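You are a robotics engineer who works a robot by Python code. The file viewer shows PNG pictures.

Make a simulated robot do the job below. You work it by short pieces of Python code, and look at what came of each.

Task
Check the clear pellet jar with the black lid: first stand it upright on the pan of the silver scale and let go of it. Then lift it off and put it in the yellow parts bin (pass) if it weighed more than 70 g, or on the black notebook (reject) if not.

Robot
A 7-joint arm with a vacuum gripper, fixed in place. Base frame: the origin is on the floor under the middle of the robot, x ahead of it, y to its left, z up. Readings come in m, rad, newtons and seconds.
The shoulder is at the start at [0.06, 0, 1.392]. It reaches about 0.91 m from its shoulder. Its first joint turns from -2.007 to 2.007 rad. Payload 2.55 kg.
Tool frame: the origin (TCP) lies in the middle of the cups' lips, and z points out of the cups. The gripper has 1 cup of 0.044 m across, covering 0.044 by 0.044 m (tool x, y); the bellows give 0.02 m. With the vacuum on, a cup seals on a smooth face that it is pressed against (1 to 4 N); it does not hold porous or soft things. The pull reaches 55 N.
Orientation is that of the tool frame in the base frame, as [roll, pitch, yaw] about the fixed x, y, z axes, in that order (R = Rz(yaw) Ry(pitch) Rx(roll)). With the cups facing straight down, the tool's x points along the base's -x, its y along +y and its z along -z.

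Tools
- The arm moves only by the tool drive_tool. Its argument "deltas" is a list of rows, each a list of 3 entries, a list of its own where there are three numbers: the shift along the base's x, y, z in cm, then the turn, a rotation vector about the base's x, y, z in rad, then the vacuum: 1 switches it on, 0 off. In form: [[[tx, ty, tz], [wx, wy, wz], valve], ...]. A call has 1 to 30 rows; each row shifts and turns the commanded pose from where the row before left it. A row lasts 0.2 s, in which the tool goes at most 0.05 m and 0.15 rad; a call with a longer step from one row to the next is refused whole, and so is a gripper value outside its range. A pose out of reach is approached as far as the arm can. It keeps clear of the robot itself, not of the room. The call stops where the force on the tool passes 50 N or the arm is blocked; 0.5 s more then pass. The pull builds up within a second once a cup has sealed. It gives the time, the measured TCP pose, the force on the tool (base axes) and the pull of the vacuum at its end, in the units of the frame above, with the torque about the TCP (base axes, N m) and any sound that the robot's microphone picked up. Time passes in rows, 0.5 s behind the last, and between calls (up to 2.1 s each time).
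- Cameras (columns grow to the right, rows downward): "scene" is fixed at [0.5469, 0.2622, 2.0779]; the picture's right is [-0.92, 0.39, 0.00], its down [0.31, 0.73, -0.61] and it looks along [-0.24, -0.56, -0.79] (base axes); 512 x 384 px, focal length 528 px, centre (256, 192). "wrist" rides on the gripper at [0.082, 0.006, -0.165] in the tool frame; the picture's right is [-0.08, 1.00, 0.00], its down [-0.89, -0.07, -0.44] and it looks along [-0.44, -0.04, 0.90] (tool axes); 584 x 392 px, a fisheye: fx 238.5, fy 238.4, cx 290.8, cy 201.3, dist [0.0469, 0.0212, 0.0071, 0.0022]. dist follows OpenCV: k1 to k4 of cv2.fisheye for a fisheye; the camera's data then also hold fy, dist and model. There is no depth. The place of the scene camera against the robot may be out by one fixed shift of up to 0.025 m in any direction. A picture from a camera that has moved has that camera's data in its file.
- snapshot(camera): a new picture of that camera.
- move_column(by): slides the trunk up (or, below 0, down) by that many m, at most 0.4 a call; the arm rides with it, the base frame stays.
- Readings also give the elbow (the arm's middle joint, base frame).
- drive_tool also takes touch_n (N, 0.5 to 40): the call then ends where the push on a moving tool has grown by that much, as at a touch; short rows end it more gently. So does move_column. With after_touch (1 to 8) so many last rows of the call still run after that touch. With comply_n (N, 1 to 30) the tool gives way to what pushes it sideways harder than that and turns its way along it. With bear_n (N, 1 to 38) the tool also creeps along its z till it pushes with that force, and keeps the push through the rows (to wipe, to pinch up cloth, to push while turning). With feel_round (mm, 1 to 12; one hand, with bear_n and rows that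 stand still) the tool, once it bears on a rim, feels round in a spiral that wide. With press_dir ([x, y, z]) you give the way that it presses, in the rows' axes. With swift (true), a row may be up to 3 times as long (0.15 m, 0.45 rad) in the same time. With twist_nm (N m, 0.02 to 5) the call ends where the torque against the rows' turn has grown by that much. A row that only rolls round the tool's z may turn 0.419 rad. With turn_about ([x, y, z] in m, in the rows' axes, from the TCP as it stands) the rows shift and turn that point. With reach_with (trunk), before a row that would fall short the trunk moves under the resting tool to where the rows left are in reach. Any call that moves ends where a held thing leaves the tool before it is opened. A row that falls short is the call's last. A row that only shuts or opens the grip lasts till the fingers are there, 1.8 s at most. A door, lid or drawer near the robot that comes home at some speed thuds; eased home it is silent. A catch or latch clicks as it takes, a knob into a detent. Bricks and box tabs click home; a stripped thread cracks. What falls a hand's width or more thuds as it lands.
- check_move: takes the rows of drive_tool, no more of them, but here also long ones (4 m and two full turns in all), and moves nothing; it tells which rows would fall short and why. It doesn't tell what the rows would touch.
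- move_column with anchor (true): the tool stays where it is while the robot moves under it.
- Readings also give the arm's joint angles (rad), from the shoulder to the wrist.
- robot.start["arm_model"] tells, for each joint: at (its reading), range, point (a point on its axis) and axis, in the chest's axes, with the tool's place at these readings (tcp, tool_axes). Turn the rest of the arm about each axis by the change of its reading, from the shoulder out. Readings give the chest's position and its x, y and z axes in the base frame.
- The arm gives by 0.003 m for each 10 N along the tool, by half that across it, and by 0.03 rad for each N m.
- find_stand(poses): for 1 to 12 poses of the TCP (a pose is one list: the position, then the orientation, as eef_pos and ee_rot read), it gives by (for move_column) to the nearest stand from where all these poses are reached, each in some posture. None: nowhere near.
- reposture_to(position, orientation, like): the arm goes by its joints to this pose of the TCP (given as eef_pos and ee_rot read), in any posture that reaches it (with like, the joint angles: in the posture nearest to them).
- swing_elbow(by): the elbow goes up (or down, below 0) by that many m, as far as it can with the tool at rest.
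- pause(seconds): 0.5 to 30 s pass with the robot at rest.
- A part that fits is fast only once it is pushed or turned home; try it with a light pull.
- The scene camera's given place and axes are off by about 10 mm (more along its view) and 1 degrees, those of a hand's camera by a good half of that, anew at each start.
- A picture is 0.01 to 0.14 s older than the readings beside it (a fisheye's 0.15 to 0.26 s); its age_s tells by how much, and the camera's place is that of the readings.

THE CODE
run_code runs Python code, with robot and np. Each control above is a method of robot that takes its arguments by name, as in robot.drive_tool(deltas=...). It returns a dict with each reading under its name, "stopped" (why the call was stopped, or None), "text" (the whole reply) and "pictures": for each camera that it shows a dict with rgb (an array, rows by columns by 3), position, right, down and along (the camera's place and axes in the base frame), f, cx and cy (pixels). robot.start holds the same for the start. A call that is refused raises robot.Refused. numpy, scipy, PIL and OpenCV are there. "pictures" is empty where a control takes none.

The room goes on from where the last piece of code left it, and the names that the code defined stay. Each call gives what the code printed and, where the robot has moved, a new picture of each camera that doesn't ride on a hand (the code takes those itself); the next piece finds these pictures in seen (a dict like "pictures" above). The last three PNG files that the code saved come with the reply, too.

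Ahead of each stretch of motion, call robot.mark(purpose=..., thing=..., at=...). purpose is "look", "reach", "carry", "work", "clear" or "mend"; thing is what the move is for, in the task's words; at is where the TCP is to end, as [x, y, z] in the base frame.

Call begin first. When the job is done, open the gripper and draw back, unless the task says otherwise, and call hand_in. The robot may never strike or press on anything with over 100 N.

Request:
begin()

```text
The code runs in /workdir/runs/start0.
clock: 0.0
eef_pos: [0.0076, -0.3968, 1.2537]
ee_rot: [-3.141, 0.003, -3.142]
ft_force: [-0.4, 0.0, 0.5]
wrist_torque: [0.02, 0.03, 0.04]
pull: 0.0
joint angles: [1.696, 0.258, 0.052, 1.878, 0.0, 0.953, -1.698]
elbow: [0.0456, -0.1206, 1.6815]
trunk travel left (down, up): [-0.944, 0.046]
chest position: [-0.0005, 0.0002, 1.3908]
chest axes: [[1.0, 0.0, 0.0009], [0.0, 1.0, 0.0003], [-0.0009, -0.0003, 1.0]]
at 0 s; pictures: scene
```

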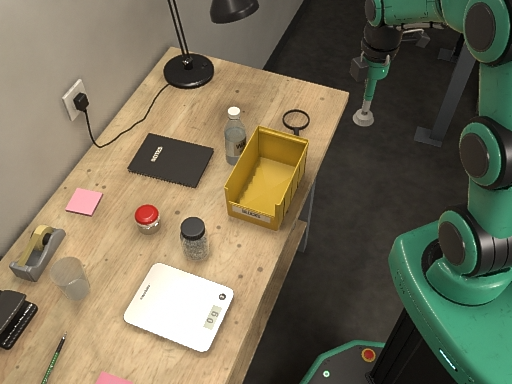

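```python
from PIL import Image
import cv2
print({k:(v if k not in('pictures','text') else None) for k,v in robot.start.items()})
s=robot.snapshot(camera='scene'); w=robot.snapshot(camera='wrist')
S=s['pictures']['scene']; W=w['pictures']['wrist']
for P in (S,W): print({k:v for k,v in P.items() if k!='rgb'})
Image.fromarray(S['rgb']).resize((1536,1152),Image.LANCZOS).save('s0.png')
Image.fromarray(W['rgb']).resize((1168,784),Image.LANCZOS).save('w0.png')
print(s['text'])
```

```text
{'stopped': None, 'text': None, 'clock': 0.0, 'eef_pos': [0.0076, -0.3968, 1.2537], 'ee_rot': [-3.141, 0.003, -3.142], 'ft_force': [-0.4, 0.0, 0.5], 'wrist_torque': [0.02, 0.03, 0.04], 'pull': 0.0, 'joint angles': [1.696, 0.258, 0.052, 1.878, 0.0, 0.953, -1.698], 'elbow': [0.0456, -0.1206, 1.6815], 'trunk travel left (down, up)': [-0.944, 0.046], 'chest position': [-0.0005, 0.0002, 1.3908], 'chest axes': [[1.0, 0.0, 0.0009], [0.0, 1.0, 0.0003], [-0.0009, -0.0003, 1.0]], 'pictures': None, 'arm_model': {'at': [1.69716, 0.25848, 0.05306, 1.87728, 0.00035, 0.9526, -1.69751], 'range': [[-1.95477, 1.95477], [-0.31416, 2.70526], [-0.45379, 1.65806], [0.03491, 2.56563], [-2.86234, 2.86234], [-2.00713, 0.95993], [-3.00197, 3.00197]], 'point': [[0.0611, 0.0004, -0.0998], [0.0612, 0.0004, 0.0002], [0.0563, -0.0393, 0.1518], [0.0461, -0.1207, 0.2902], [0.0331, -0.2231, 0.2608], [0.0109, -0.397, 0.1363], [0.0108, -0.397, 0.0663]], 'axis': [[-0.0009, -0.0003, -1.0], [0.992, -0.126, -0.0008], [0.992, -0.126, -0.0008], [0.992, -0.126, -0.0008], [-0.1032, -0.8087, -0.5791], [0.992, -0.1262, -0.0005], [-0.0006, -0.0005, -1.0]], 'slides': [False, False, False, False, False, False, False], 'tcp': [0.0107, -0.3971, -0.1367], 'tool_axes': [[-1.0, -0.0001, 0.0006], [-0.0001, 1.0, -0.0005], [-0.0006, -0.0005, -1.0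]]}}
{'position': array([0.5469, 0.2622, 2.0779]), 'right': array([-0.9187,  0.3948,  0.    ]), 'down': array([ 0.3137,  0.73  , -0.6072]), 'along': array([-0.2398, -0.5579, -0.7945]), 'f': 527.5, 'cx': 256.0, 'cy': 192.0, 'age_s': 0.072}
{'position': array([-0.0754, -0.391 ,  1.4206]), 'right': array([0.0798, 0.9968, 0.0013]), 'down': array([ 0.892 , -0.072 ,  0.4463]), 'along': array([ 0.445 , -0.0345, -0.8949]), 'f': 238.5, 'cx': 290.8, 'cy': 201.3, 'fy': 238.4, 'dist': array([0.0469, 0.0212, 0.0071, 0.0022]), 'model': 'fisheye', 'age_s': 0.229}
taken
at 0 s; pictures: s0.png, w0.png
```

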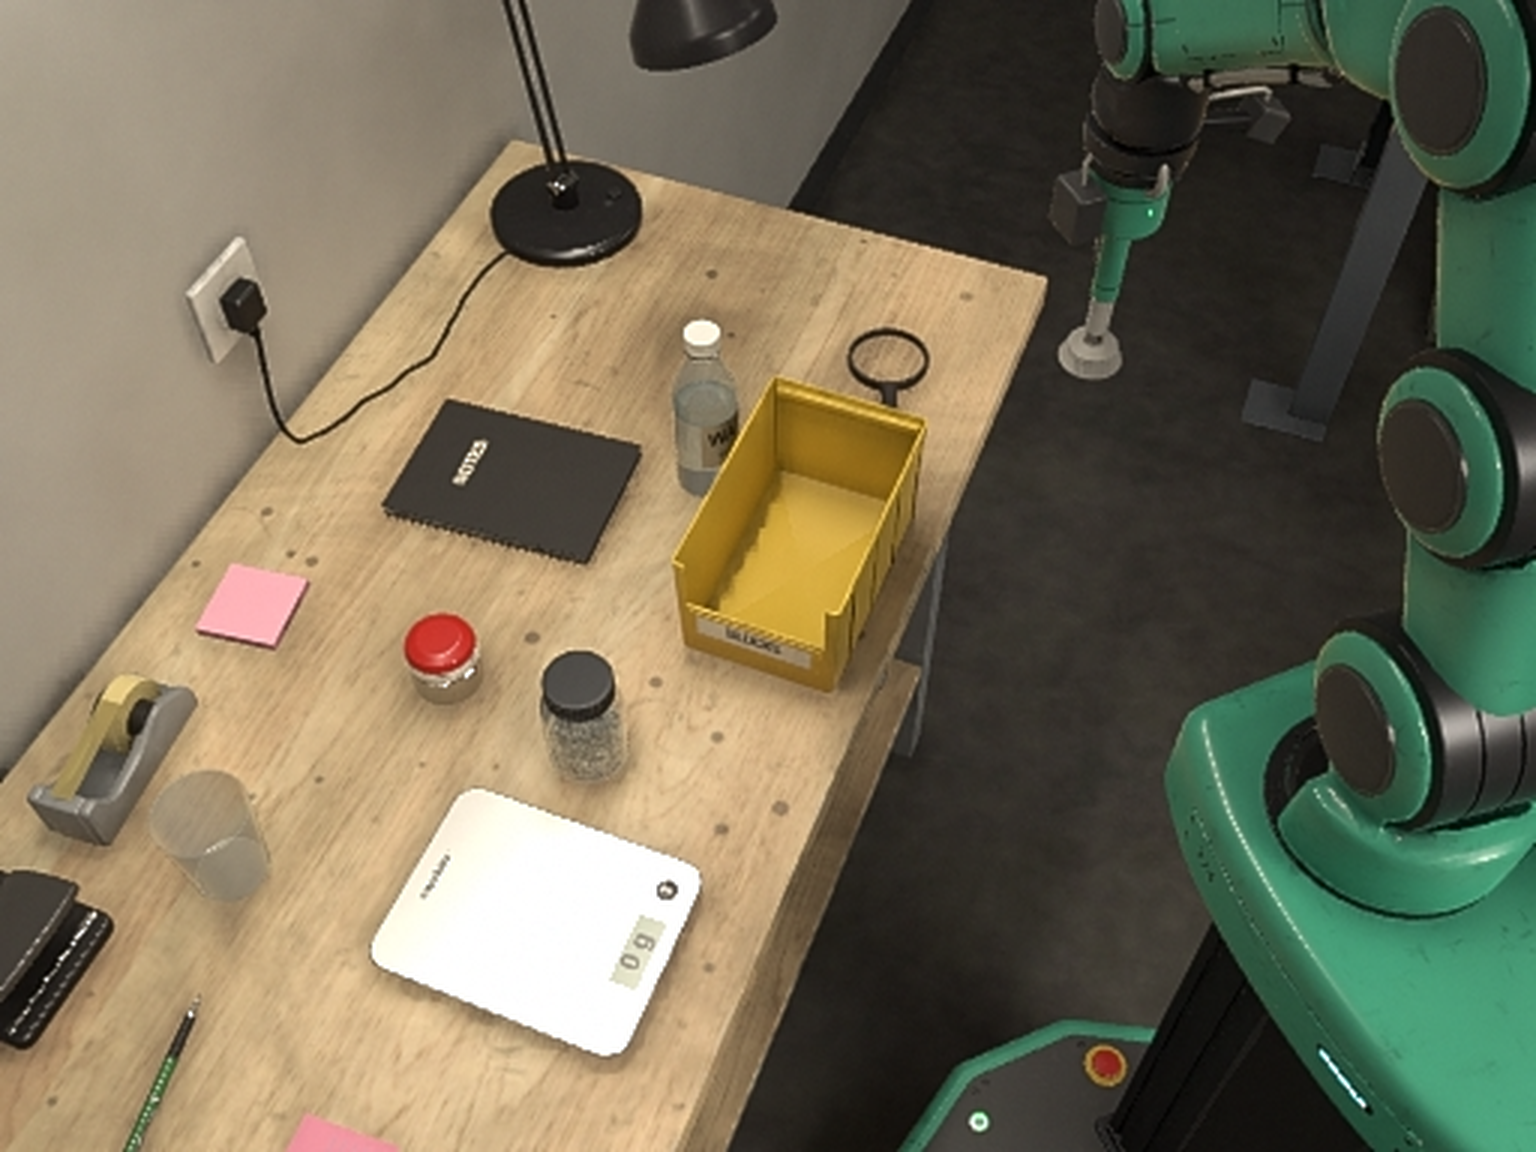

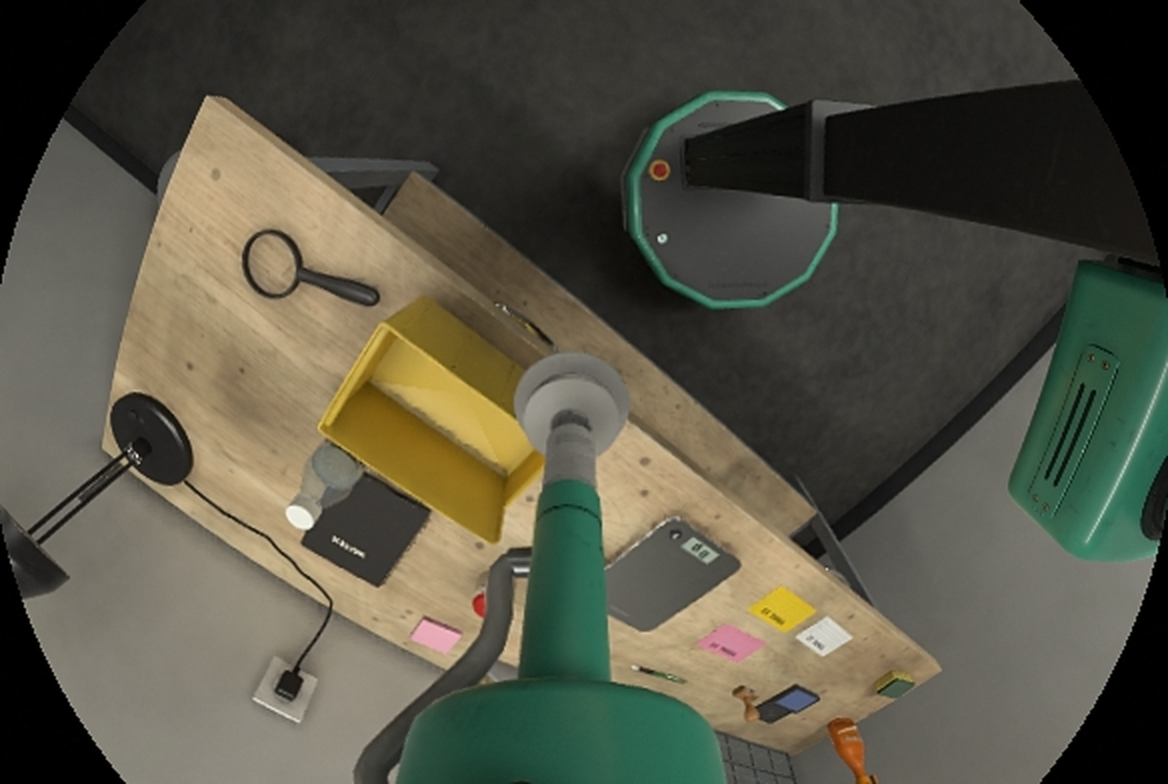

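```python
def ray(P,u,v):
    if P.get('model')=='fisheye':
        K=np.array([[P['f'],0,P['cx']],[0,P['fy'],P['cy']],[0,0,1.]])
        x=(u-P['cx'])/P['f']; y=(v-P['cy'])/P['fy']; td=np.hypot(x,y); t=td; k=P['dist']
        for _ in range(30):
            t-= (t*(1+k[0]*t**2+k[1]*t**4+k[2]*t**6+k[3]*t**8)-td)/(1+3*k[0]*t**2+5*k[1]*t**4+7*k[2]*t**6+9*k[3]*t**8)
        d=np.array([np.sin(t)*x/td,np.sin(t)*y/td,np.cos(t)])
    else:
        d=np.array([(u-P['cx'])/P['f'],(v-P['cy'])/P['f'],1.])
    d=d[0]*np.array(P['right'])+d[1]*np.array(P['down'])+d[2]*np.array(P['along'])
    return np.array(P['position']),d/np.linalg.norm(d)
def proj(P,X):
    d=np.array(X)-P['position']; x,y,z=d@P['right'],d@P['down'],d@P['along']
    if P.get('model')=='fisheye':
        r=np.hypot(x,y); t=np.arctan2(r,z); k=P['dist']; td=t*(1+k[0]*t**2+k[1]*t**4+k[2]*t**6+k[3]*t**8)
        return np.array([P['cx']+P['f']*td*x/r,P['cy']+P['fy']*td*y/r])
    return np.array([P['cx']+P['f']*x/z,P['cy']+P['f']*y/z])
def tri(rs):
    A=np.zeros((3,3));b=np.zeros(3)
    for o,d in rs:
        M=np.eye(3)-np.outer(d,d);A+=M;b+=M@o
    X=np.linalg.solve(A,b)
    return X,[np.linalg.norm(np.cross(X-o,d)) for o,d in rs]
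def onz(P,u,v,z):
    o,d=ray(P,u,v); return o+d*(z-o[2])/d[2]
np.set_printoptions(precision=4,suppress=True)
F={'corner':((1047,279),(208,97)),'mag':((888,358),(271,263)),'cap':((702,332),(300,516)),'btn':((667,890),(676,535)),'k1':((966,296),(216,174)),'k2':((711,274),(190,366)),'k3':((780,808),(644,461)),'estop':((1105,1064),(659,170)),'led':((979,1121),(662,238)),'notes':((470,462),(348,546)),'binc1':((778,379),(319,428)),'binc2':((925,421),(383,323)),'pink':((253,604),(436,634))}
for k,(a,b) in F.items():
    X,e=tri([ray(S,a[0]/3,a[1]/3),ray(W,b[0]/2,b[1]/2)]); print(k,X,np.round(e,4))
print(proj(S,robot.start['eef_pos'])*3, proj(W,robot.start['eef_pos'])*2)
def crop(P,box,sc,name):
    im=Image.fromarray(P['rgb']).crop(box); im.resize((im.width*sc,im.height*sc),Image.BICUBIC).save(name)
crop(S,(110,190,250,360),7,'c0.png')
```

```text
corner [-0.2473 -0.8132  0.9041] [0.0024 0.0024]
mag [-0.0353 -0.7722  0.9039] [0.0027 0.0027]
cap [ 0.1955 -0.7013  1.0901] [0.0033 0.0033]
btn [ 0.3959 -0.2934  0.9173] [0.0003 0.0003]
k1 [-0.1575 -0.8297  0.8972] [0.0029 0.0029]
k2 [ 0.0824 -0.9762  0.8933] [0.0024 0.0024]
k3 [ 0.2782 -0.3363  0.8964] [0.0005 0.0005]
estop [-0.0876 -0.2042  0.238 ] [0.0004 0.0004]
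led [ 0.0795 -0.2038  0.2344] [0.0004 0.0004]
notes [ 0.4072 -0.8051  0.905 ] [0.002 0.002]
binc1 [ 0.1298 -0.6838  1.0241] [0.001 0.001]
binc2 [ 0.0281 -0.5813  1.0241] [0.0023 0.0023]
pink [ 0.6411 -0.7203  0.8977] [0.0035 0.0035]
[1091.2601  370.1936] [583.1985 402.5134]
at 0 s; pictures: c0.png
```

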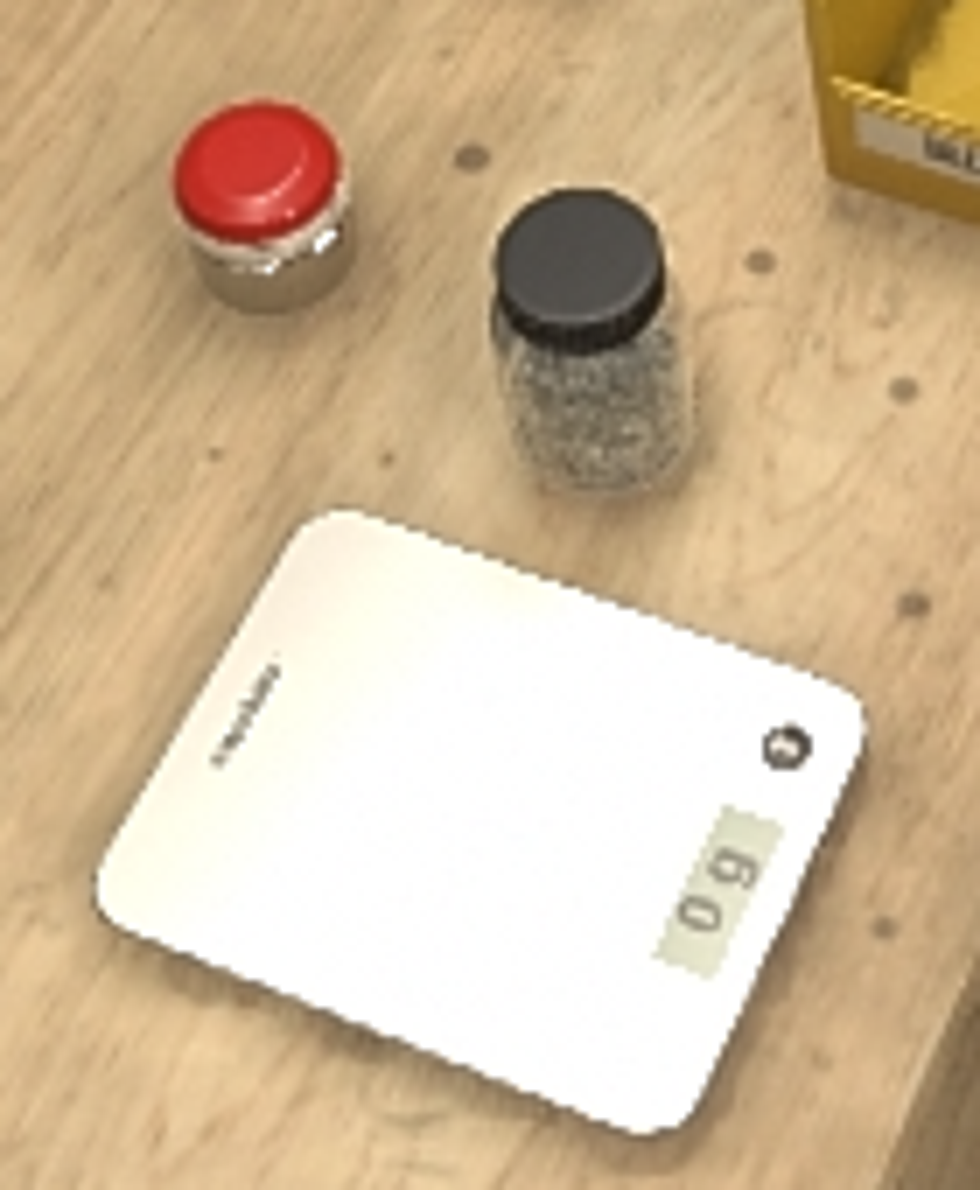

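```python
zt=0.897
c=lambda a,b:(110+a/7,190+b/7)
print('jar bottom',onz(S,*c(607,425),zt))
for z in (0.98,0.99,1.0,1.01,1.02): print(z,onz(S,*c(580,257),z), np.linalg.norm(onz(S,*c(497,262),z)-onz(S,*c(664,252),z)))
sc=[onz(S,*c(*p),0.917) for p in [(322,495),(880,695),(675,1155),(80,900)]]
print(np.array(sc),np.mean(sc,0)); print('disp',onz(S,*c(718,890),0.917))
nb=[onz(S,p[0]/3,p[1]/3,0.907) for p in [(449,400),(641,446),(587,560),(385,509)]]; print(np.array(nb),np.mean(nb,0))
bn=[onz(S,p[0]/3,p[1]/3,1.024) for p in [(778,379),(925,421),(838,615),(675,562)]]; print(np.array(bn),np.mean(bn,0))
print([onz(S,p[0]/3,p[1]/3,zt) for p in [(685,645),(833,692),(780,472)]])
p0=np.array(robot.start['eef_pos'])
pts=[[0.43,-0.44,1.12],[0.43,-0.44,1.0],[0.43,-0.44,1.06],[0.51,-0.31,1.06],[0.51,-0.31,1.02],[0.51,-0.31,1.18],[0.17,-0.55,1.18],[0.17,-0.55,1.0]]
rows=[];p=p0
for q in pts:
    rows.append([list((np.array(q)-p)*100),[0,0,0],0]);p=np.array(q)
print(robot.check_move(deltas=rows)['text'])
```

```text
jar bottom [ 0.4077 -0.4515  0.897 ]
0.98 [ 0.4032 -0.4708  0.98  ] 0.05934532910846786
0.99 [ 0.4046 -0.4641  0.99  ] 0.05880479418626666
1.0 [ 0.4059 -0.4574  1.    ] 0.05826425926406553
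1.01 [ 0.4072 -0.4508  1.01  ] 0.05772372434186431
1.02 [ 0.4085 -0.4441  1.02  ] 0.05718318941966314
[[ 0.514  -0.4523  0.917 ]
 [ 0.3591 -0.2993  0.917 ]
 [ 0.4801 -0.1745  0.917 ]
 [ 0.6331 -0.3347  0.917 ]] [ 0.4966 -0.3152  0.917 ]
disp [ 0.4359 -0.2539  0.917 ]
[[ 0.4028 -0.8953  0.907 ]
 [ 0.2452 -0.7592  0.907 ]
 [ 0.3421 -0.6444  0.907 ]
 [ 0.5001 -0.7801  0.907 ]] [ 0.3725 -0.7698  0.907 ]
[[ 0.1296 -0.6852  1.024 ]
 [ 0.0283 -0.5841  1.024 ]
 [ 0.1918 -0.418   1.024 ]
 [ 0.295  -0.5225  1.024 ]] [ 0.1612 -0.5525  1.024 ]
[array([ 0.291 , -0.5243,  0.897 ]), array([ 0.1886, -0.4249,  0.897 ]), array([ 0.1285, -0.6813,  0.897 ])]
would fall short: row 1, 6, 7, 8 (row 1: joint 6 at its end (1 is at the shoulder); short by 0.031 m and 0.0 rad; another posture of the arm reaches the last pose; with reach_with the robot looks for a place from which the rows are in reach)
at 0 s; pictures: scene
```

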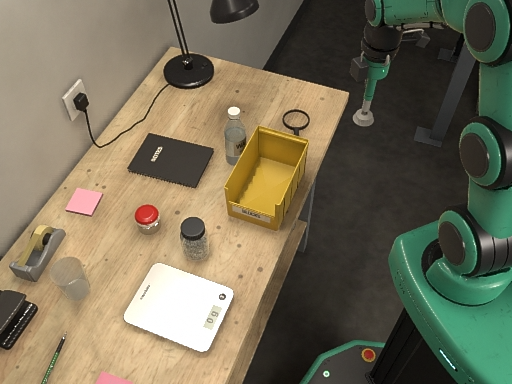

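```python
from scipy.spatial.transform import Rotation as Rot
def path_rows(p0,way,valve,vmax=0.045,acc=0.015,rnd=0.03):
    P=[np.array(p0,float)]+[np.array(q,float) for q in way]
    pts=[P[0]]
    for i in range(1,len(P)-1):
        a,b,c_=P[i-1],P[i],P[i+1]
        la,lc=np.linalg.norm(b-a),np.linalg.norm(c_-b)
        r=min(rnd,la*0.5,lc*0.5)
        s_=b+(a-b)/la*r; e=b+(c_-b)/lc*r
        for t in np.linspace(0,1,12): pts.append((1-t)**2*s_+2*t*(1-t)*b+t*t*e)
    pts.append(P[-1]); pts=np.array(pts)
    sl=np.r_[0,np.cumsum(np.linalg.norm(np.diff(pts,axis=0),axis=1))]; L=sl[-1]
    n=1
    while True:
        v=np.array([min(vmax,acc*(i+0.7),acc*(n-i-0.3)) for i in range(n)])
        if v.sum()>=L: break
        n+=1
    ss=np.r_[0,np.cumsum(v*L/v.sum())]
    Q=np.stack([np.interp(ss,sl,pts[:,k]) for k in range(3)],1)
    return [[[float(x) for x in d*100],[0,0,0],valve] for d in np.diff(Q,axis=0)]
tgt=[0.407,-0.449,1.08]
rows=path_rows(p0,[[0.385,-0.43,1.125],tgt],0)
ck=robot.check_move(deltas=rows)['text']; print(len(rows),ck)
if 'would fall short' not in ck:
    robot.mark(purpose='reach',thing='clear pellet jar with the black lid',at=[0.407,-0.451,1.01])
    r=robot.drive_tool(deltas=rows); print(r['text'])
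    W1=robot.snapshot(camera='wrist')['pictures']['wrist']
    Image.fromarray(W1['rgb']).resize((1752,1176),Image.LANCZOS).save('w1.png')
```

```text
13 every row is in reach
clock: 3.7
eef_pos: [0.4111, -0.4497, 1.0808]
ee_rot: [-3.141, 0.003, -3.142]
ft_force: [0.2, 0.1, 0.6]
wrist_torque: [-0.03, 0.0, 0.01]
pull: 0.0
joint angles: [0.909, 1.047, 0.044, 1.101, 0.002, 0.946, -0.911]
elbow: [0.239, -0.2325, 1.5083]
joints allow a turn about the tool's z of: [3.84, -2.094]
trunk travel left (down, up): [-0.944, 0.046]
chest position: [0.0013, -0.0011, 1.392]
chest axes: [[1.0, 0.0, -0.0008], [0.0, 1.0, 0.0009], [0.0008, -0.0009, 1.0]]
at 4 s; pictures: scene, w1.png
```

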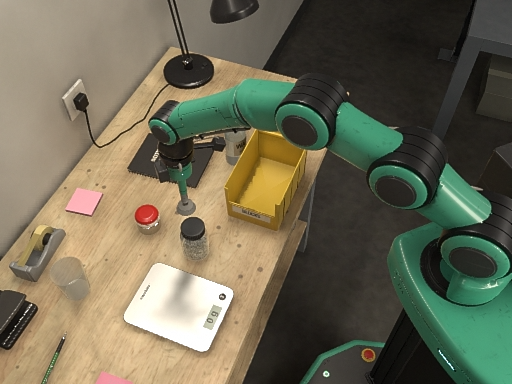

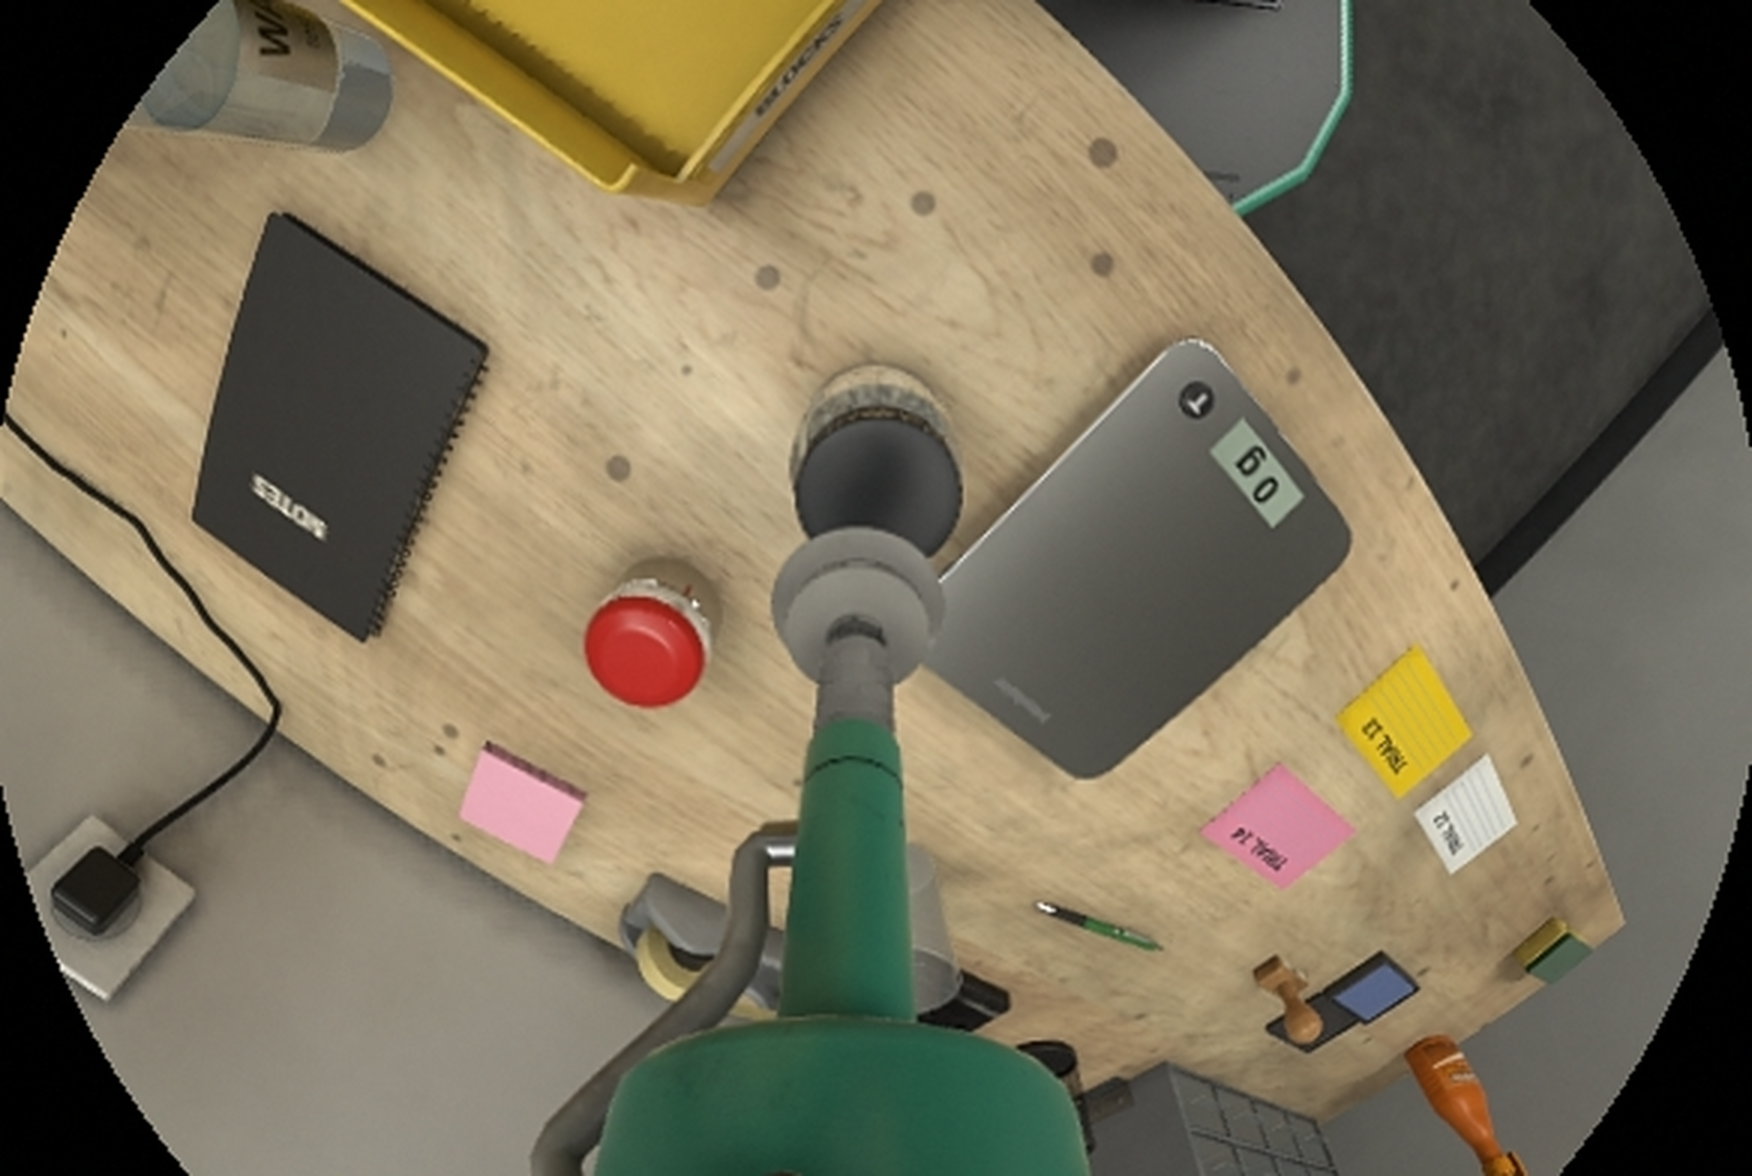

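```python
S1=seen['scene']; r1=r
crop(W1,(240,110,340,260),8,'c1.png')
crop(S1,(160,180,230,270),12,'c2.png')
crop(S,(335,85,395,140),14,'c3.png')
print({k:v for k,v in W1.items() if k!='rgb'})
```

```text
{'position': array([ 0.3281, -0.4443,  1.2468]), 'right': array([0.0791, 0.9969, 0.0008]), 'down': array([ 0.8923, -0.0711,  0.4457]), 'along': array([ 0.4444, -0.0345, -0.8952]), 'f': 238.5, 'cx': 290.8, 'cy': 201.3, 'fy': 238.4, 'dist': array([0.0469, 0.0212, 0.0071, 0.0022]), 'model': 'fisheye', 'age_s': 0.223}
at 4 s; pictures: c1.png, c2.png, c3.png
```

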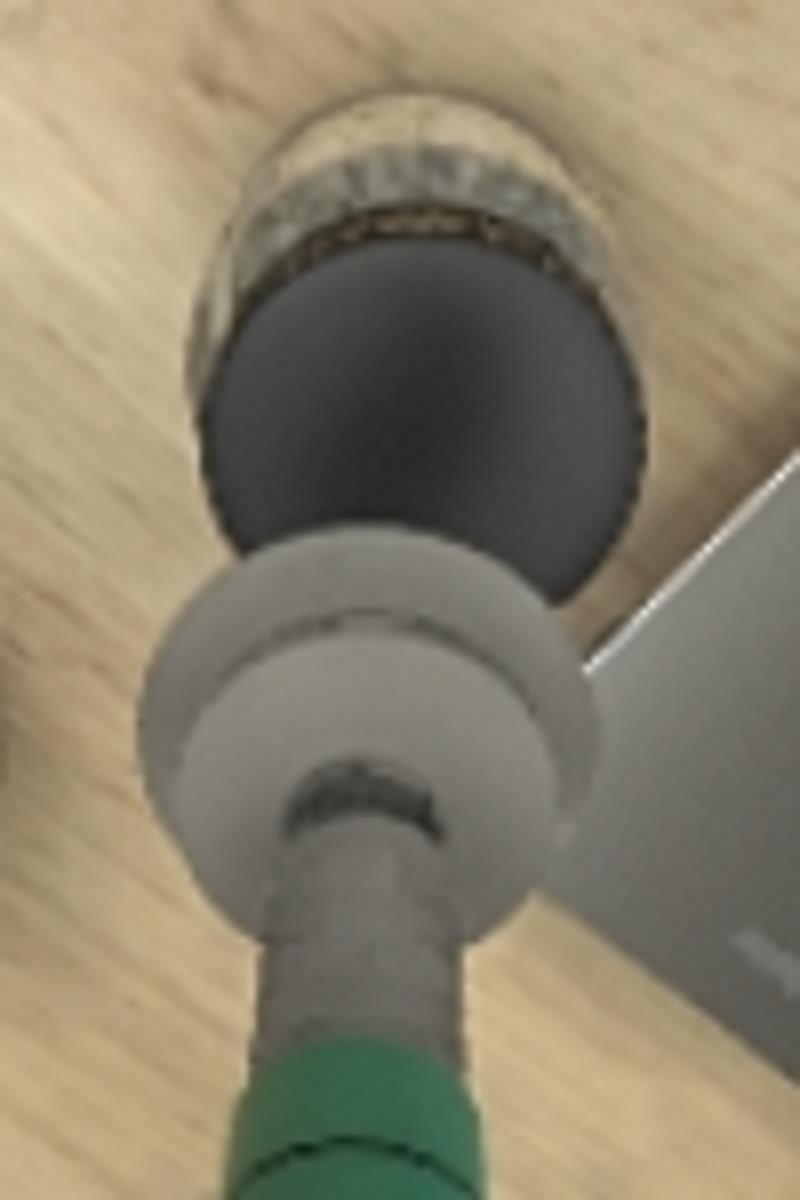

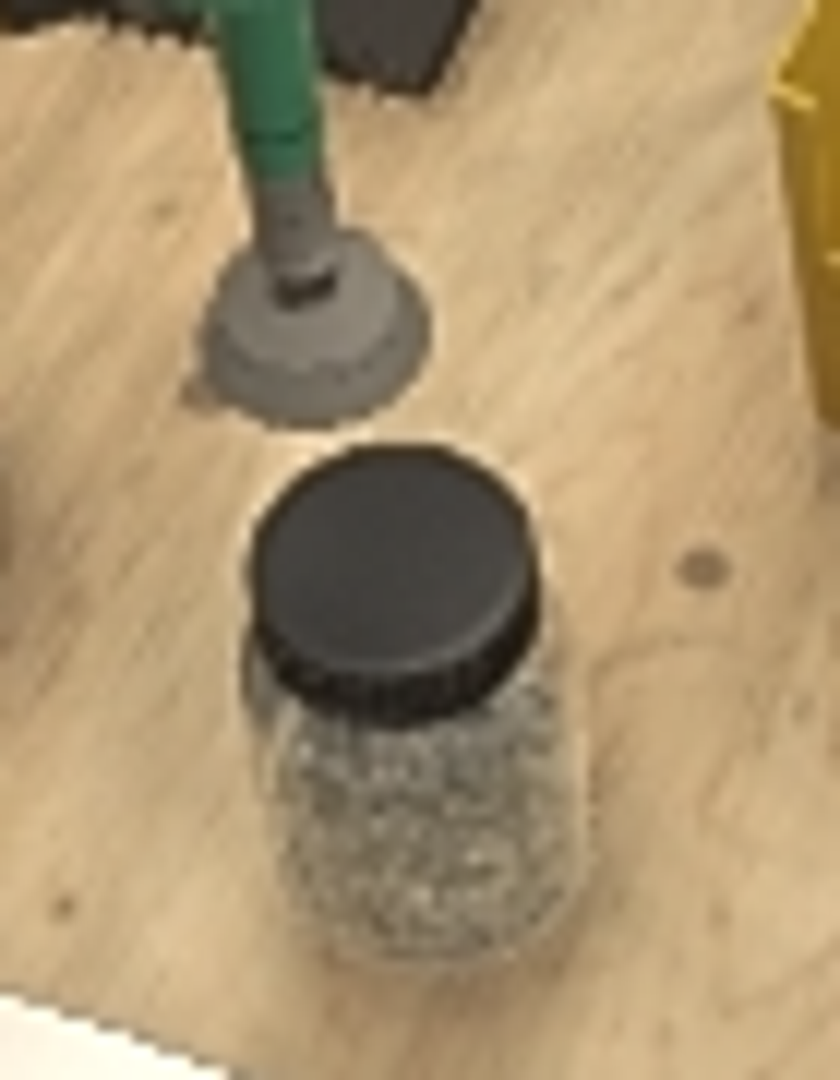

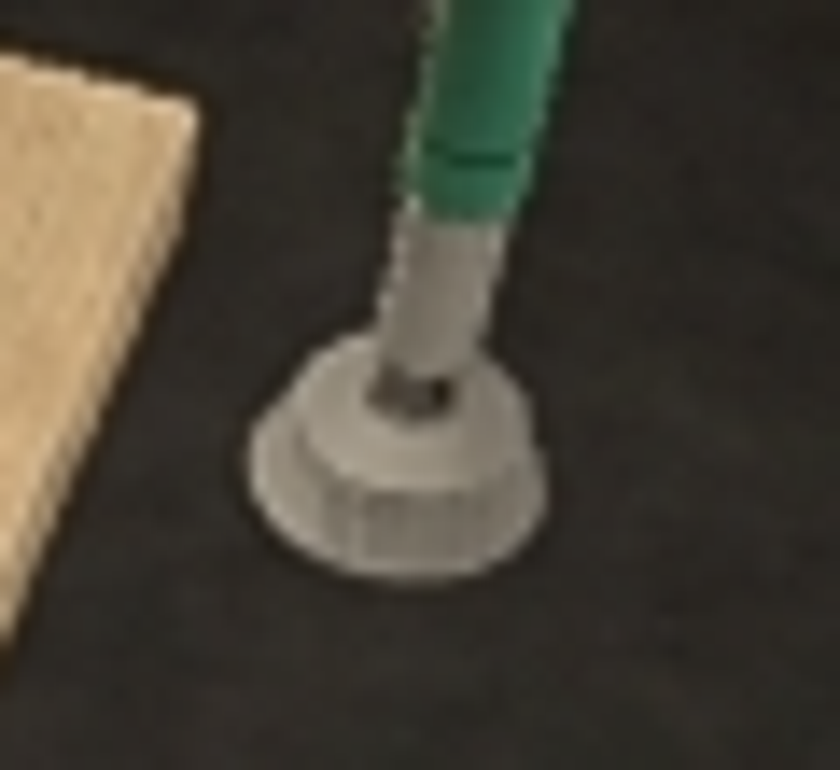

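```python
from scipy.optimize import least_squares
def adj(P,x):
    R=np.stack([P['right'],P['down'],P['along']],1); Q=dict(P)
    Q['position']=P['position']+R@x[:3]; R2=R@Rot.from_rotvec(x[3:6]).as_matrix()
    Q['right'],Q['down'],Q['along']=R2.T; return Q
# name: scene(x3), wrist0(x2), wrist1(x3), on table
G={'corner':((1047,279),(208,97),None,1),'btn':((667,890),(676,535),(1196,400),0),'k1':((966,296),(216,174),None,1),'k2':((711,274),(190,366),None,1),
'k3':((780,808),(644,461),(1102,153),1),'k4':((721.5,829),(637,498),(1102,264),1),'k5':((717,737),None,(923,203),1),'k6':((656,682),None,(767,277),1),'k7':((532,637.5),None,(618,467),1),
'k8':((709,967.5),None,(1293,376),1),'k9':((312,561),None,(450,731),1),'k10':((267,512),None,(379,760),1),'estop':((1105,1064),(659,170),None,0),'led':((979,1121),(662,238),None,0),'notes':((470,462),(348,546),(289,506),0),
'pink':((253,604),(436,634),(522,805),0),'binFL':((675,562),(498,542),(612,191),0),'binc1':((778,379),(319,428),None,0),'binc2':((925,421),(383,323),None,0),'lipL':((688,604),(506,503),(682,179),0),'cap':((702,332),(300,516),None,0),'nb':((587,558),(431,511),(486,352),0)}
names=list(G)
X0=[]
for k in names:
    rs=[ray(P,o[0]/s_,o[1]/s_) for P,o,s_ in zip((S,W,W1),G[k][:3],(3,2,3)) if o]
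    X0.append(tri(rs)[0])
cw=lambda L:[(240+a/8,110+b/8) for a,b in L]; cs=lambda L:[(160+a/12,180+b/12) for a,b in L]
cupW=cw([(138,730),(165,630),(245,555),(370,521),(490,555),(560,615),(600,740),(150,800),(588,810)])
lidW=cw([(203,440),(228,335),(310,260),(425,234),(540,265),(615,340),(645,445),(620,545),(565,602),(235,548)])
lidS=cs([(252,570),(290,485),(395,443),(490,475),(535,555),(495,640),(390,678),(290,645)])
cupS=cs([(200,335),(230,400),(310,430),(395,395),(431,325)])
cupS0=[(335+a/14,85+b/14) for a,b in [(247,460),(300,550),(410,582),(510,550),(548,485)]]
def circ(P,L,C,rad):
    return [ (np.linalg.norm(onz(P,u,v,C[2])-C)-rad)*P['f']/np.linalg.norm(C-P['position'])/0.4 for u,v in L]
p1=np.array(r1['eef_pos'])
def res(x):
    Sa=adj(S,x[:6]);Wa=adj(W,x[6:12]);Wb=adj(W1,x[6:12]); e=[]
    e+=list(x[:3]/0.015)+list(x[3:6]/0.017)+list(x[6:9]/0.005)+list(x[9:12]/0.01)
    for i,k in enumerate(names):
        X=x[17+3*i:20+3*i]
        for P,o,s_ in zip((Sa,Wa,Wb),G[k][:3],(3,2,3)):
            if o: e+=list((proj(P,X)-np.array(o)/s_)/0.6)
        if G[k][3]: e.append((X[2]-x[12])/0.0005)
    e+=circ(Wb,cupW,p1,0.022)+circ(Sa,cupS,p1,0.022)+circ(Sa,cupS0,p0,0.022)+circ(Wb,lidW,x[13:16],x[16])+circ(Sa,lidS,x[13:16],x[16])
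    return np.array(e)
x0=np.r_[np.zeros(12),0.897,0.407,-0.451,1.01,0.029,np.ravel(X0)]
so=least_squares(res,x0,loss='soft_l1',x_scale=0.01); x=so.x
sd=np.sqrt(np.diag(np.linalg.inv(so.jac.T@so.jac)))
print('rms',np.sqrt(np.mean(so.fun**2)));print(x[:6],x[6:12]);print('table',x[12],sd[12],'lid',x[13:17],sd[13:17])
for i,k in enumerate(names): print(k,x[17+3*i:20+3*i])
Sa=adj(S,x[:6]); xs,xw=x[:6].copy(),x[6:12].copy(); zt=x[12]; lid=x[13:16].copy(); zs=x[17+3*names.index('btn')+2]
sc=np.array([onz(Sa,*c(*p),zs) for p in [(322,495),(880,695),(675,1155),(80,900)]]);print(sc,sc.mean(0))
```

```text
rms 0.8475420586616098
[ 0.0085  0.0057  0.0117 -0.0012 -0.0045  0.002 ] [ 0.0048 -0.0013  0.0046 -0.0035 -0.0012 -0.0045]
table 0.8954583903721842 0.0016134272192440372 lid [ 0.4062 -0.4437  1.0087  0.0284] [0.0005 0.0004 0.0012 0.0002]
corner [-0.2447 -0.8114  0.8955]
btn [ 0.3953 -0.2891  0.9153]
k1 [-0.1526 -0.8219  0.8954]
k2 [ 0.0858 -0.9638  0.8954]
k3 [ 0.279  -0.3308  0.8955]
k4 [ 0.3318 -0.3321  0.8956]
k5 [ 0.3011 -0.4152  0.8955]
k6 [ 0.3293 -0.4896  0.8955]
k7 [ 0.4145 -0.5788  0.8954]
k8 [ 0.3862 -0.2236  0.8954]
k9 [ 0.5776 -0.7452  0.8955]
k10 [ 0.6033 -0.8218  0.8955]
estop [-0.0836 -0.2029  0.2319]
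led [ 0.0834 -0.2023  0.2309]
notes [ 0.4063 -0.795   0.907 ]
pink [ 0.6391 -0.7097  0.8999]
binFL [ 0.2961 -0.5163  1.0182]
binc1 [ 0.1317 -0.6762  1.0226]
binc2 [ 0.0306 -0.5757  1.0196]
lipL [ 0.2875 -0.509   0.9583]
cap [ 0.1965 -0.6924  1.0882]
nb [ 0.3433 -0.6369  0.9009]
[[ 0.5119 -0.4457  0.9153]
 [ 0.3584 -0.2939  0.9153]
 [ 0.478  -0.1703  0.9153]
 [ 0.6298 -0.3294  0.9153]] [ 0.4945 -0.3098  0.9153]
at 4 s; pictures: none, as the robot has not moved
```

```python
robot.mark(purpose='reach',thing='clear pellet jar with the black lid',at=[float(v) for v in lid])
d=(lid-p1)*100
rows=[[[d[0]/3,d[1]/3,-1.8],[0,0,0],0] for _ in range(3)]+[[[0,0,-1.2],[0,0,0],1]]+[[[0,0,-0.3],[0,0,0],1] for _ in range(7)]
r=robot.drive_tool(deltas=rows,touch_n=3.0); print(r['text'])
W2=robot.snapshot(camera='wrist')['pictures']['wrist']
crop(W2,(200,100,480,300),4,'w2.png')
```

```text
clock: 7.1
eef_pos: [0.4015, -0.4414, 1.0194]
ee_rot: [-3.141, -0.003, -3.14]
ft_force: [-3.4, -3.0, -0.1]
wrist_torque: [-0.05, 0.1, 0.02]
pull: 55.0
joint angles: [0.913, 1.143, 0.086, 1.072, -0.003, 0.845, -0.913]
elbow: [0.2469, -0.2367, 1.475]
joints allow a turn about the tool's z of: [3.84, -2.094]
trunk travel left (down, up): [-0.944, 0.046]
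chest position: [-0.0019, 0.0019, 1.3921]
chest axes: [[1.0, 0.0, 0.0014], [0.0, 1.0, -0.0015], [-0.0014, 0.0015, 1.0]]
stopped in row 5: the force on the tool changed by as much as was asked; the commanded pose now lies on the row's line, as far along as the tool got
at 7 s; pictures: scene, w2.png
```

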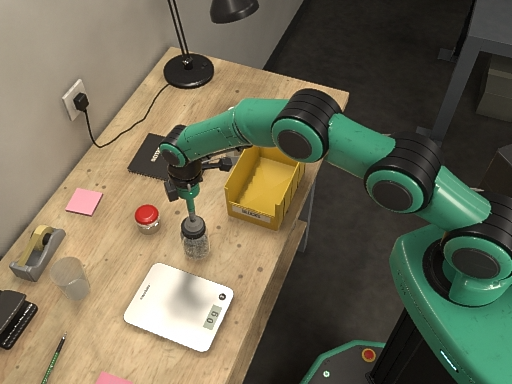

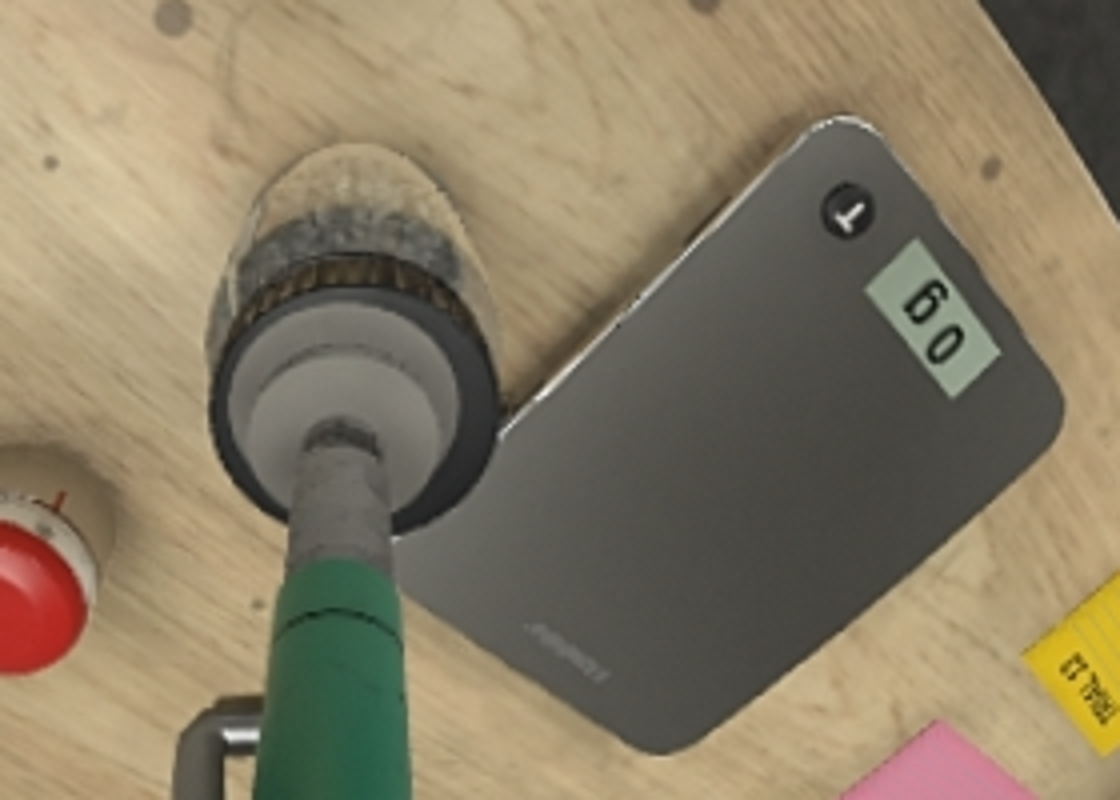

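```python
S2=seen['scene']; r2=r
a=Image.fromarray(S1['rgb']).crop((165,195,225,275)).resize((720,960),Image.BICUBIC)
b=Image.fromarray(S2['rgb']).crop((165,195,225,275)).resize((720,960),Image.BICUBIC)
Image.fromarray(np.hstack([a,b])).save('c2.png')
Wc=adj(W2,xw)
L=[(200+a/4,100+b/4) for a,b in [(212,410),(240,335),(290,296),(355,283),(430,305),(480,355),(497,420),(475,485),(410,530),(275,518),(225,465)]]
for z in (1.009,1.014,1.019,1.024):
    s_=least_squares(lambda y:circ(Wc,L,np.array([y[0],y[1],z]),y[2]),[0.4,-0.44,0.028]); print(z,s_.x)
Wb=adj(W1,xw)
for z in (1.009,1.014,1.019,1.024):
    s_=least_squares(lambda y:circ(Wb,lidW,np.array([y[0],y[1],z]),y[2]),[0.4,-0.44,0.028]); print(z,s_.x)
print((proj(Wc,x[17+3*names.index('btn'):20+3*names.index('btn')])-[200,100])*4)
```

```text
1.009 [ 0.4089 -0.4413  0.0294]
1.014 [ 0.4063 -0.4411  0.0285]
1.019 [ 0.4037 -0.4408  0.0277]
1.024 [ 0.4011 -0.4405  0.0268]
1.009 [ 0.4062 -0.4437  0.0284]
1.014 [ 0.4046 -0.4436  0.0278]
1.019 [ 0.4029 -0.4435  0.0272]
1.024 [ 0.4013 -0.4435  0.0266]
[850.9367 206.7639]
at 7 s; pictures: c2.png
```

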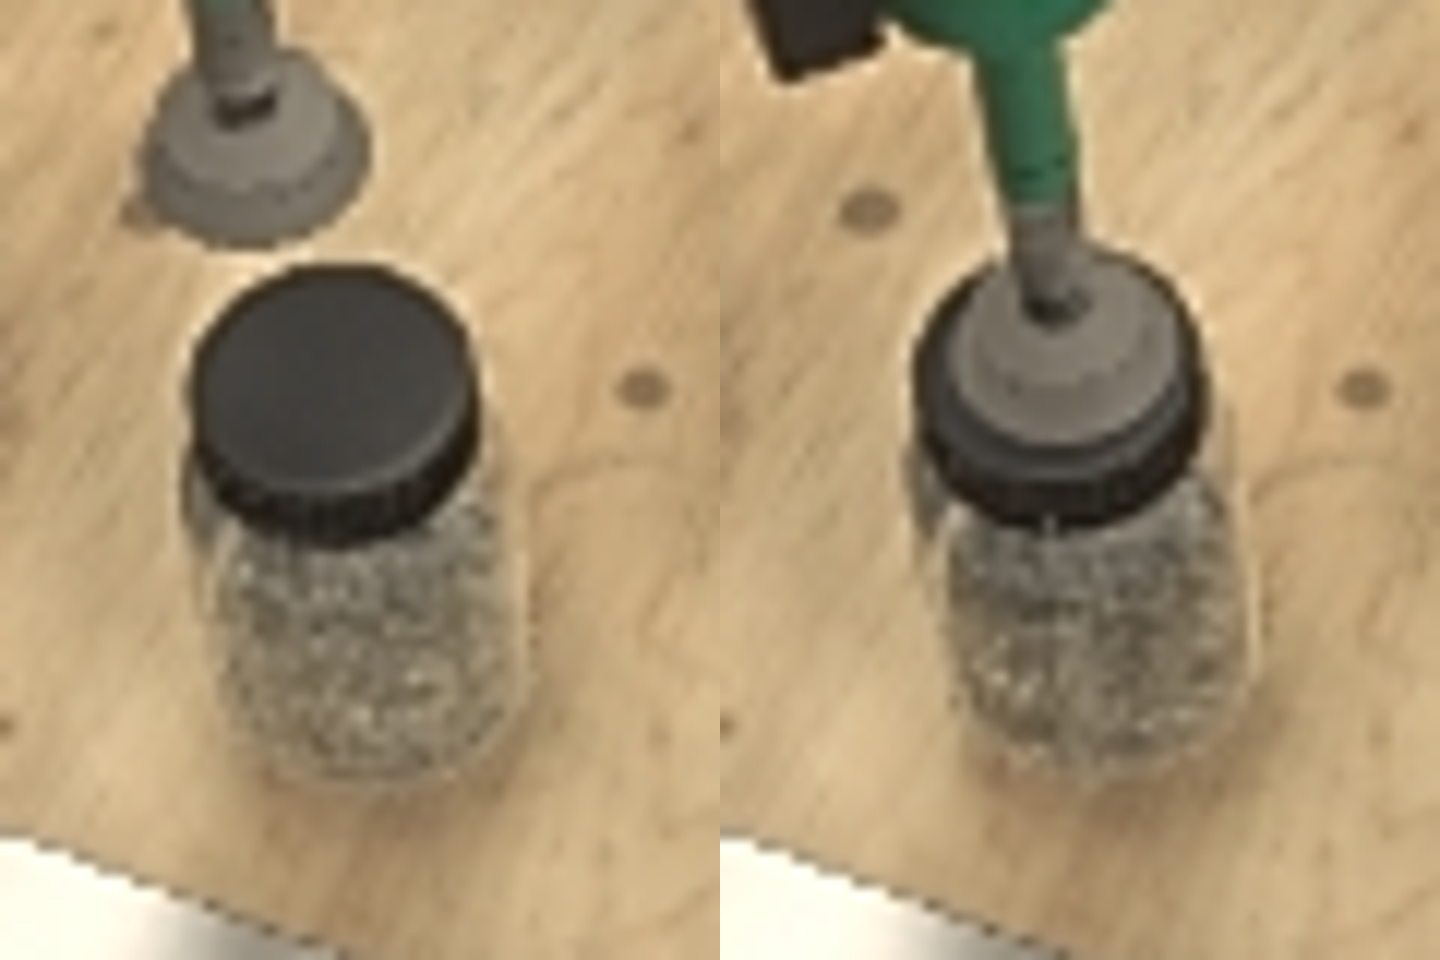

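```python
p=np.array(r['eef_pos'])
robot.mark(purpose='carry',thing='clear pellet jar with the black lid',at=[0.499,-0.314,1.03])
rows=path_rows(p,[[p[0],p[1],1.07],[0.498,-0.313,1.07],[0.498,-0.313,1.045]],1,vmax=0.035,acc=0.01)
r=robot.drive_tool(deltas=rows); print(len(rows),r['text'])
W3=robot.snapshot(camera='wrist')['pictures']['wrist']
crop(W3,(160,40,440,300),4,'w3.png')
```

```text
10 clock: 9.6
eef_pos: [0.4978, -0.315, 1.0467]
ee_rot: [-3.141, -0.001, -3.14]
ft_force: [-3.8, -3.2, 0.1]
wrist_torque: [-0.06, 0.08, 0.02]
pull: 54.9
joint angles: [0.621, 0.998, 0.134, 1.201, -0.002, 0.812, -0.623]
elbow: [0.2927, -0.1709, 1.5117]
joints allow a turn about the tool's z of: [3.491, -2.269]
trunk travel left (down, up): [-0.944, 0.046]
chest position: [-0.0022, 0.0018, 1.3921]
chest axes: [[1.0, 0.0, 0.0017], [0.0, 1.0, -0.0015], [-0.0017, 0.0015, 1.0]]
at 10 s; pictures: scene, w3.png
```

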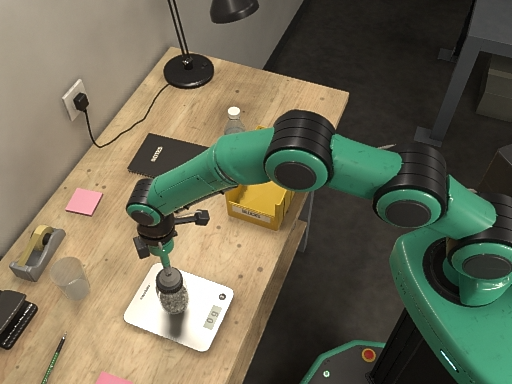

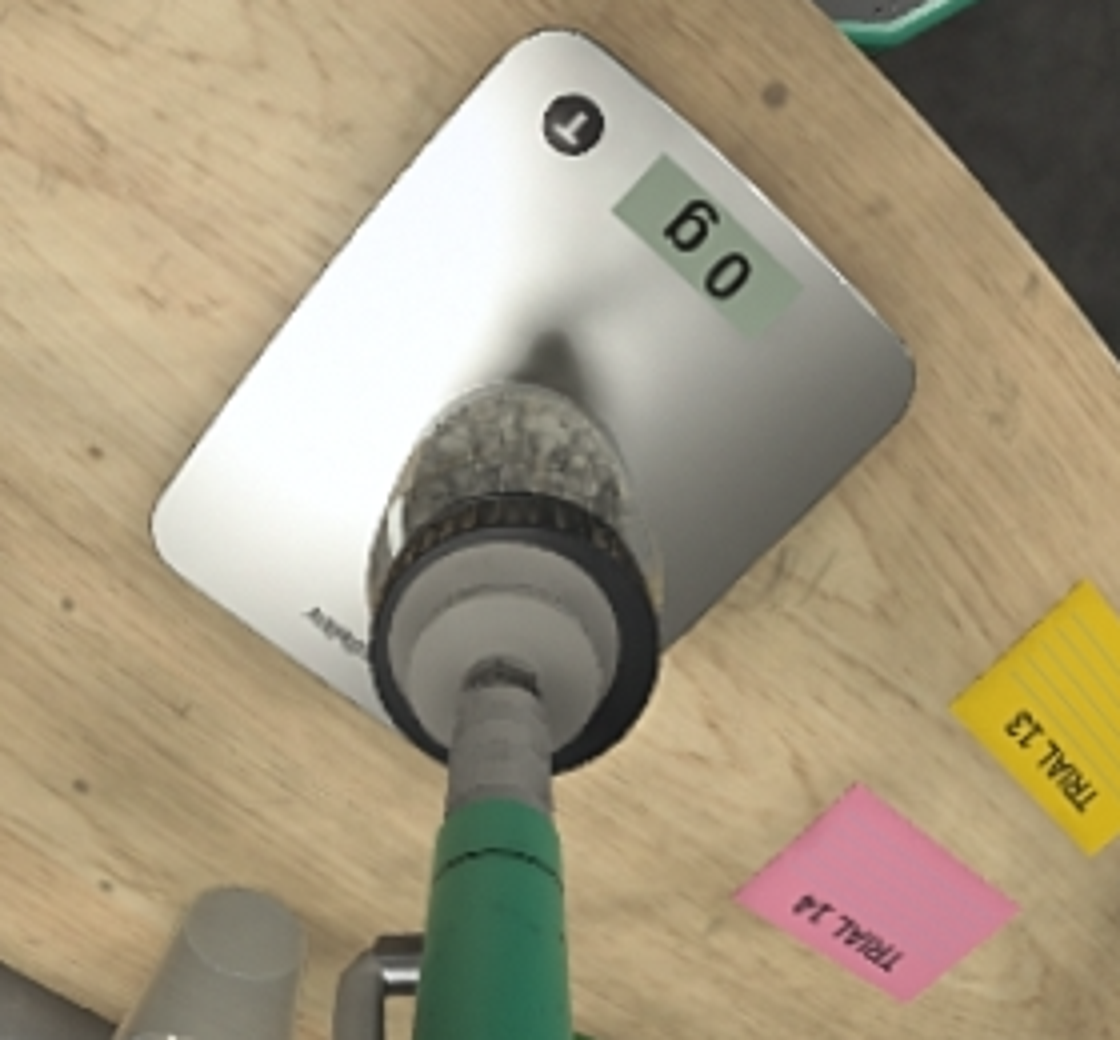

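```python
robot.mark(purpose='carry',thing='clear pellet jar with the black lid',at=[0.498,-0.315,1.03])
rows=[[[0,0,-0.45],[0,0,0],1]]*2+[[[0,0,-0.2],[0,0,0],1]]*11
r=robot.drive_tool(deltas=rows,touch_n=2.0); print(r['text'])
W4=robot.snapshot(camera='wrist')['pictures']['wrist']
crop(W4,(160,40,440,300),4,'w4.png')
```

```text
clock: 11.6
eef_pos: [0.4979, -0.3119, 1.0303]
ee_rot: [3.14, -0.001, -3.14]
ft_force: [-3.5, -3.0, 1.9]
wrist_torque: [-0.06, 0.07, 0.02]
pull: 54.8
joint angles: [0.623, 1.03, 0.143, 1.183, 0.0, 0.791, -0.625]
elbow: [0.2964, -0.1715, 1.5013]
joints allow a turn about the tool's z of: [3.491, -2.269]
trunk travel left (down, up): [-0.944, 0.046]
chest position: [-0.0023, 0.0019, 1.3921]
chest axes: [[1.0, 0.0, 0.0017], [0.0, 1.0, -0.0016], [-0.0017, 0.0016, 1.0]]
stopped in row 8: the force on the tool changed by as much as was asked; the commanded pose now lies on the row's line, as far along as the tool got
at 12 s; pictures: scene, w4.png
```

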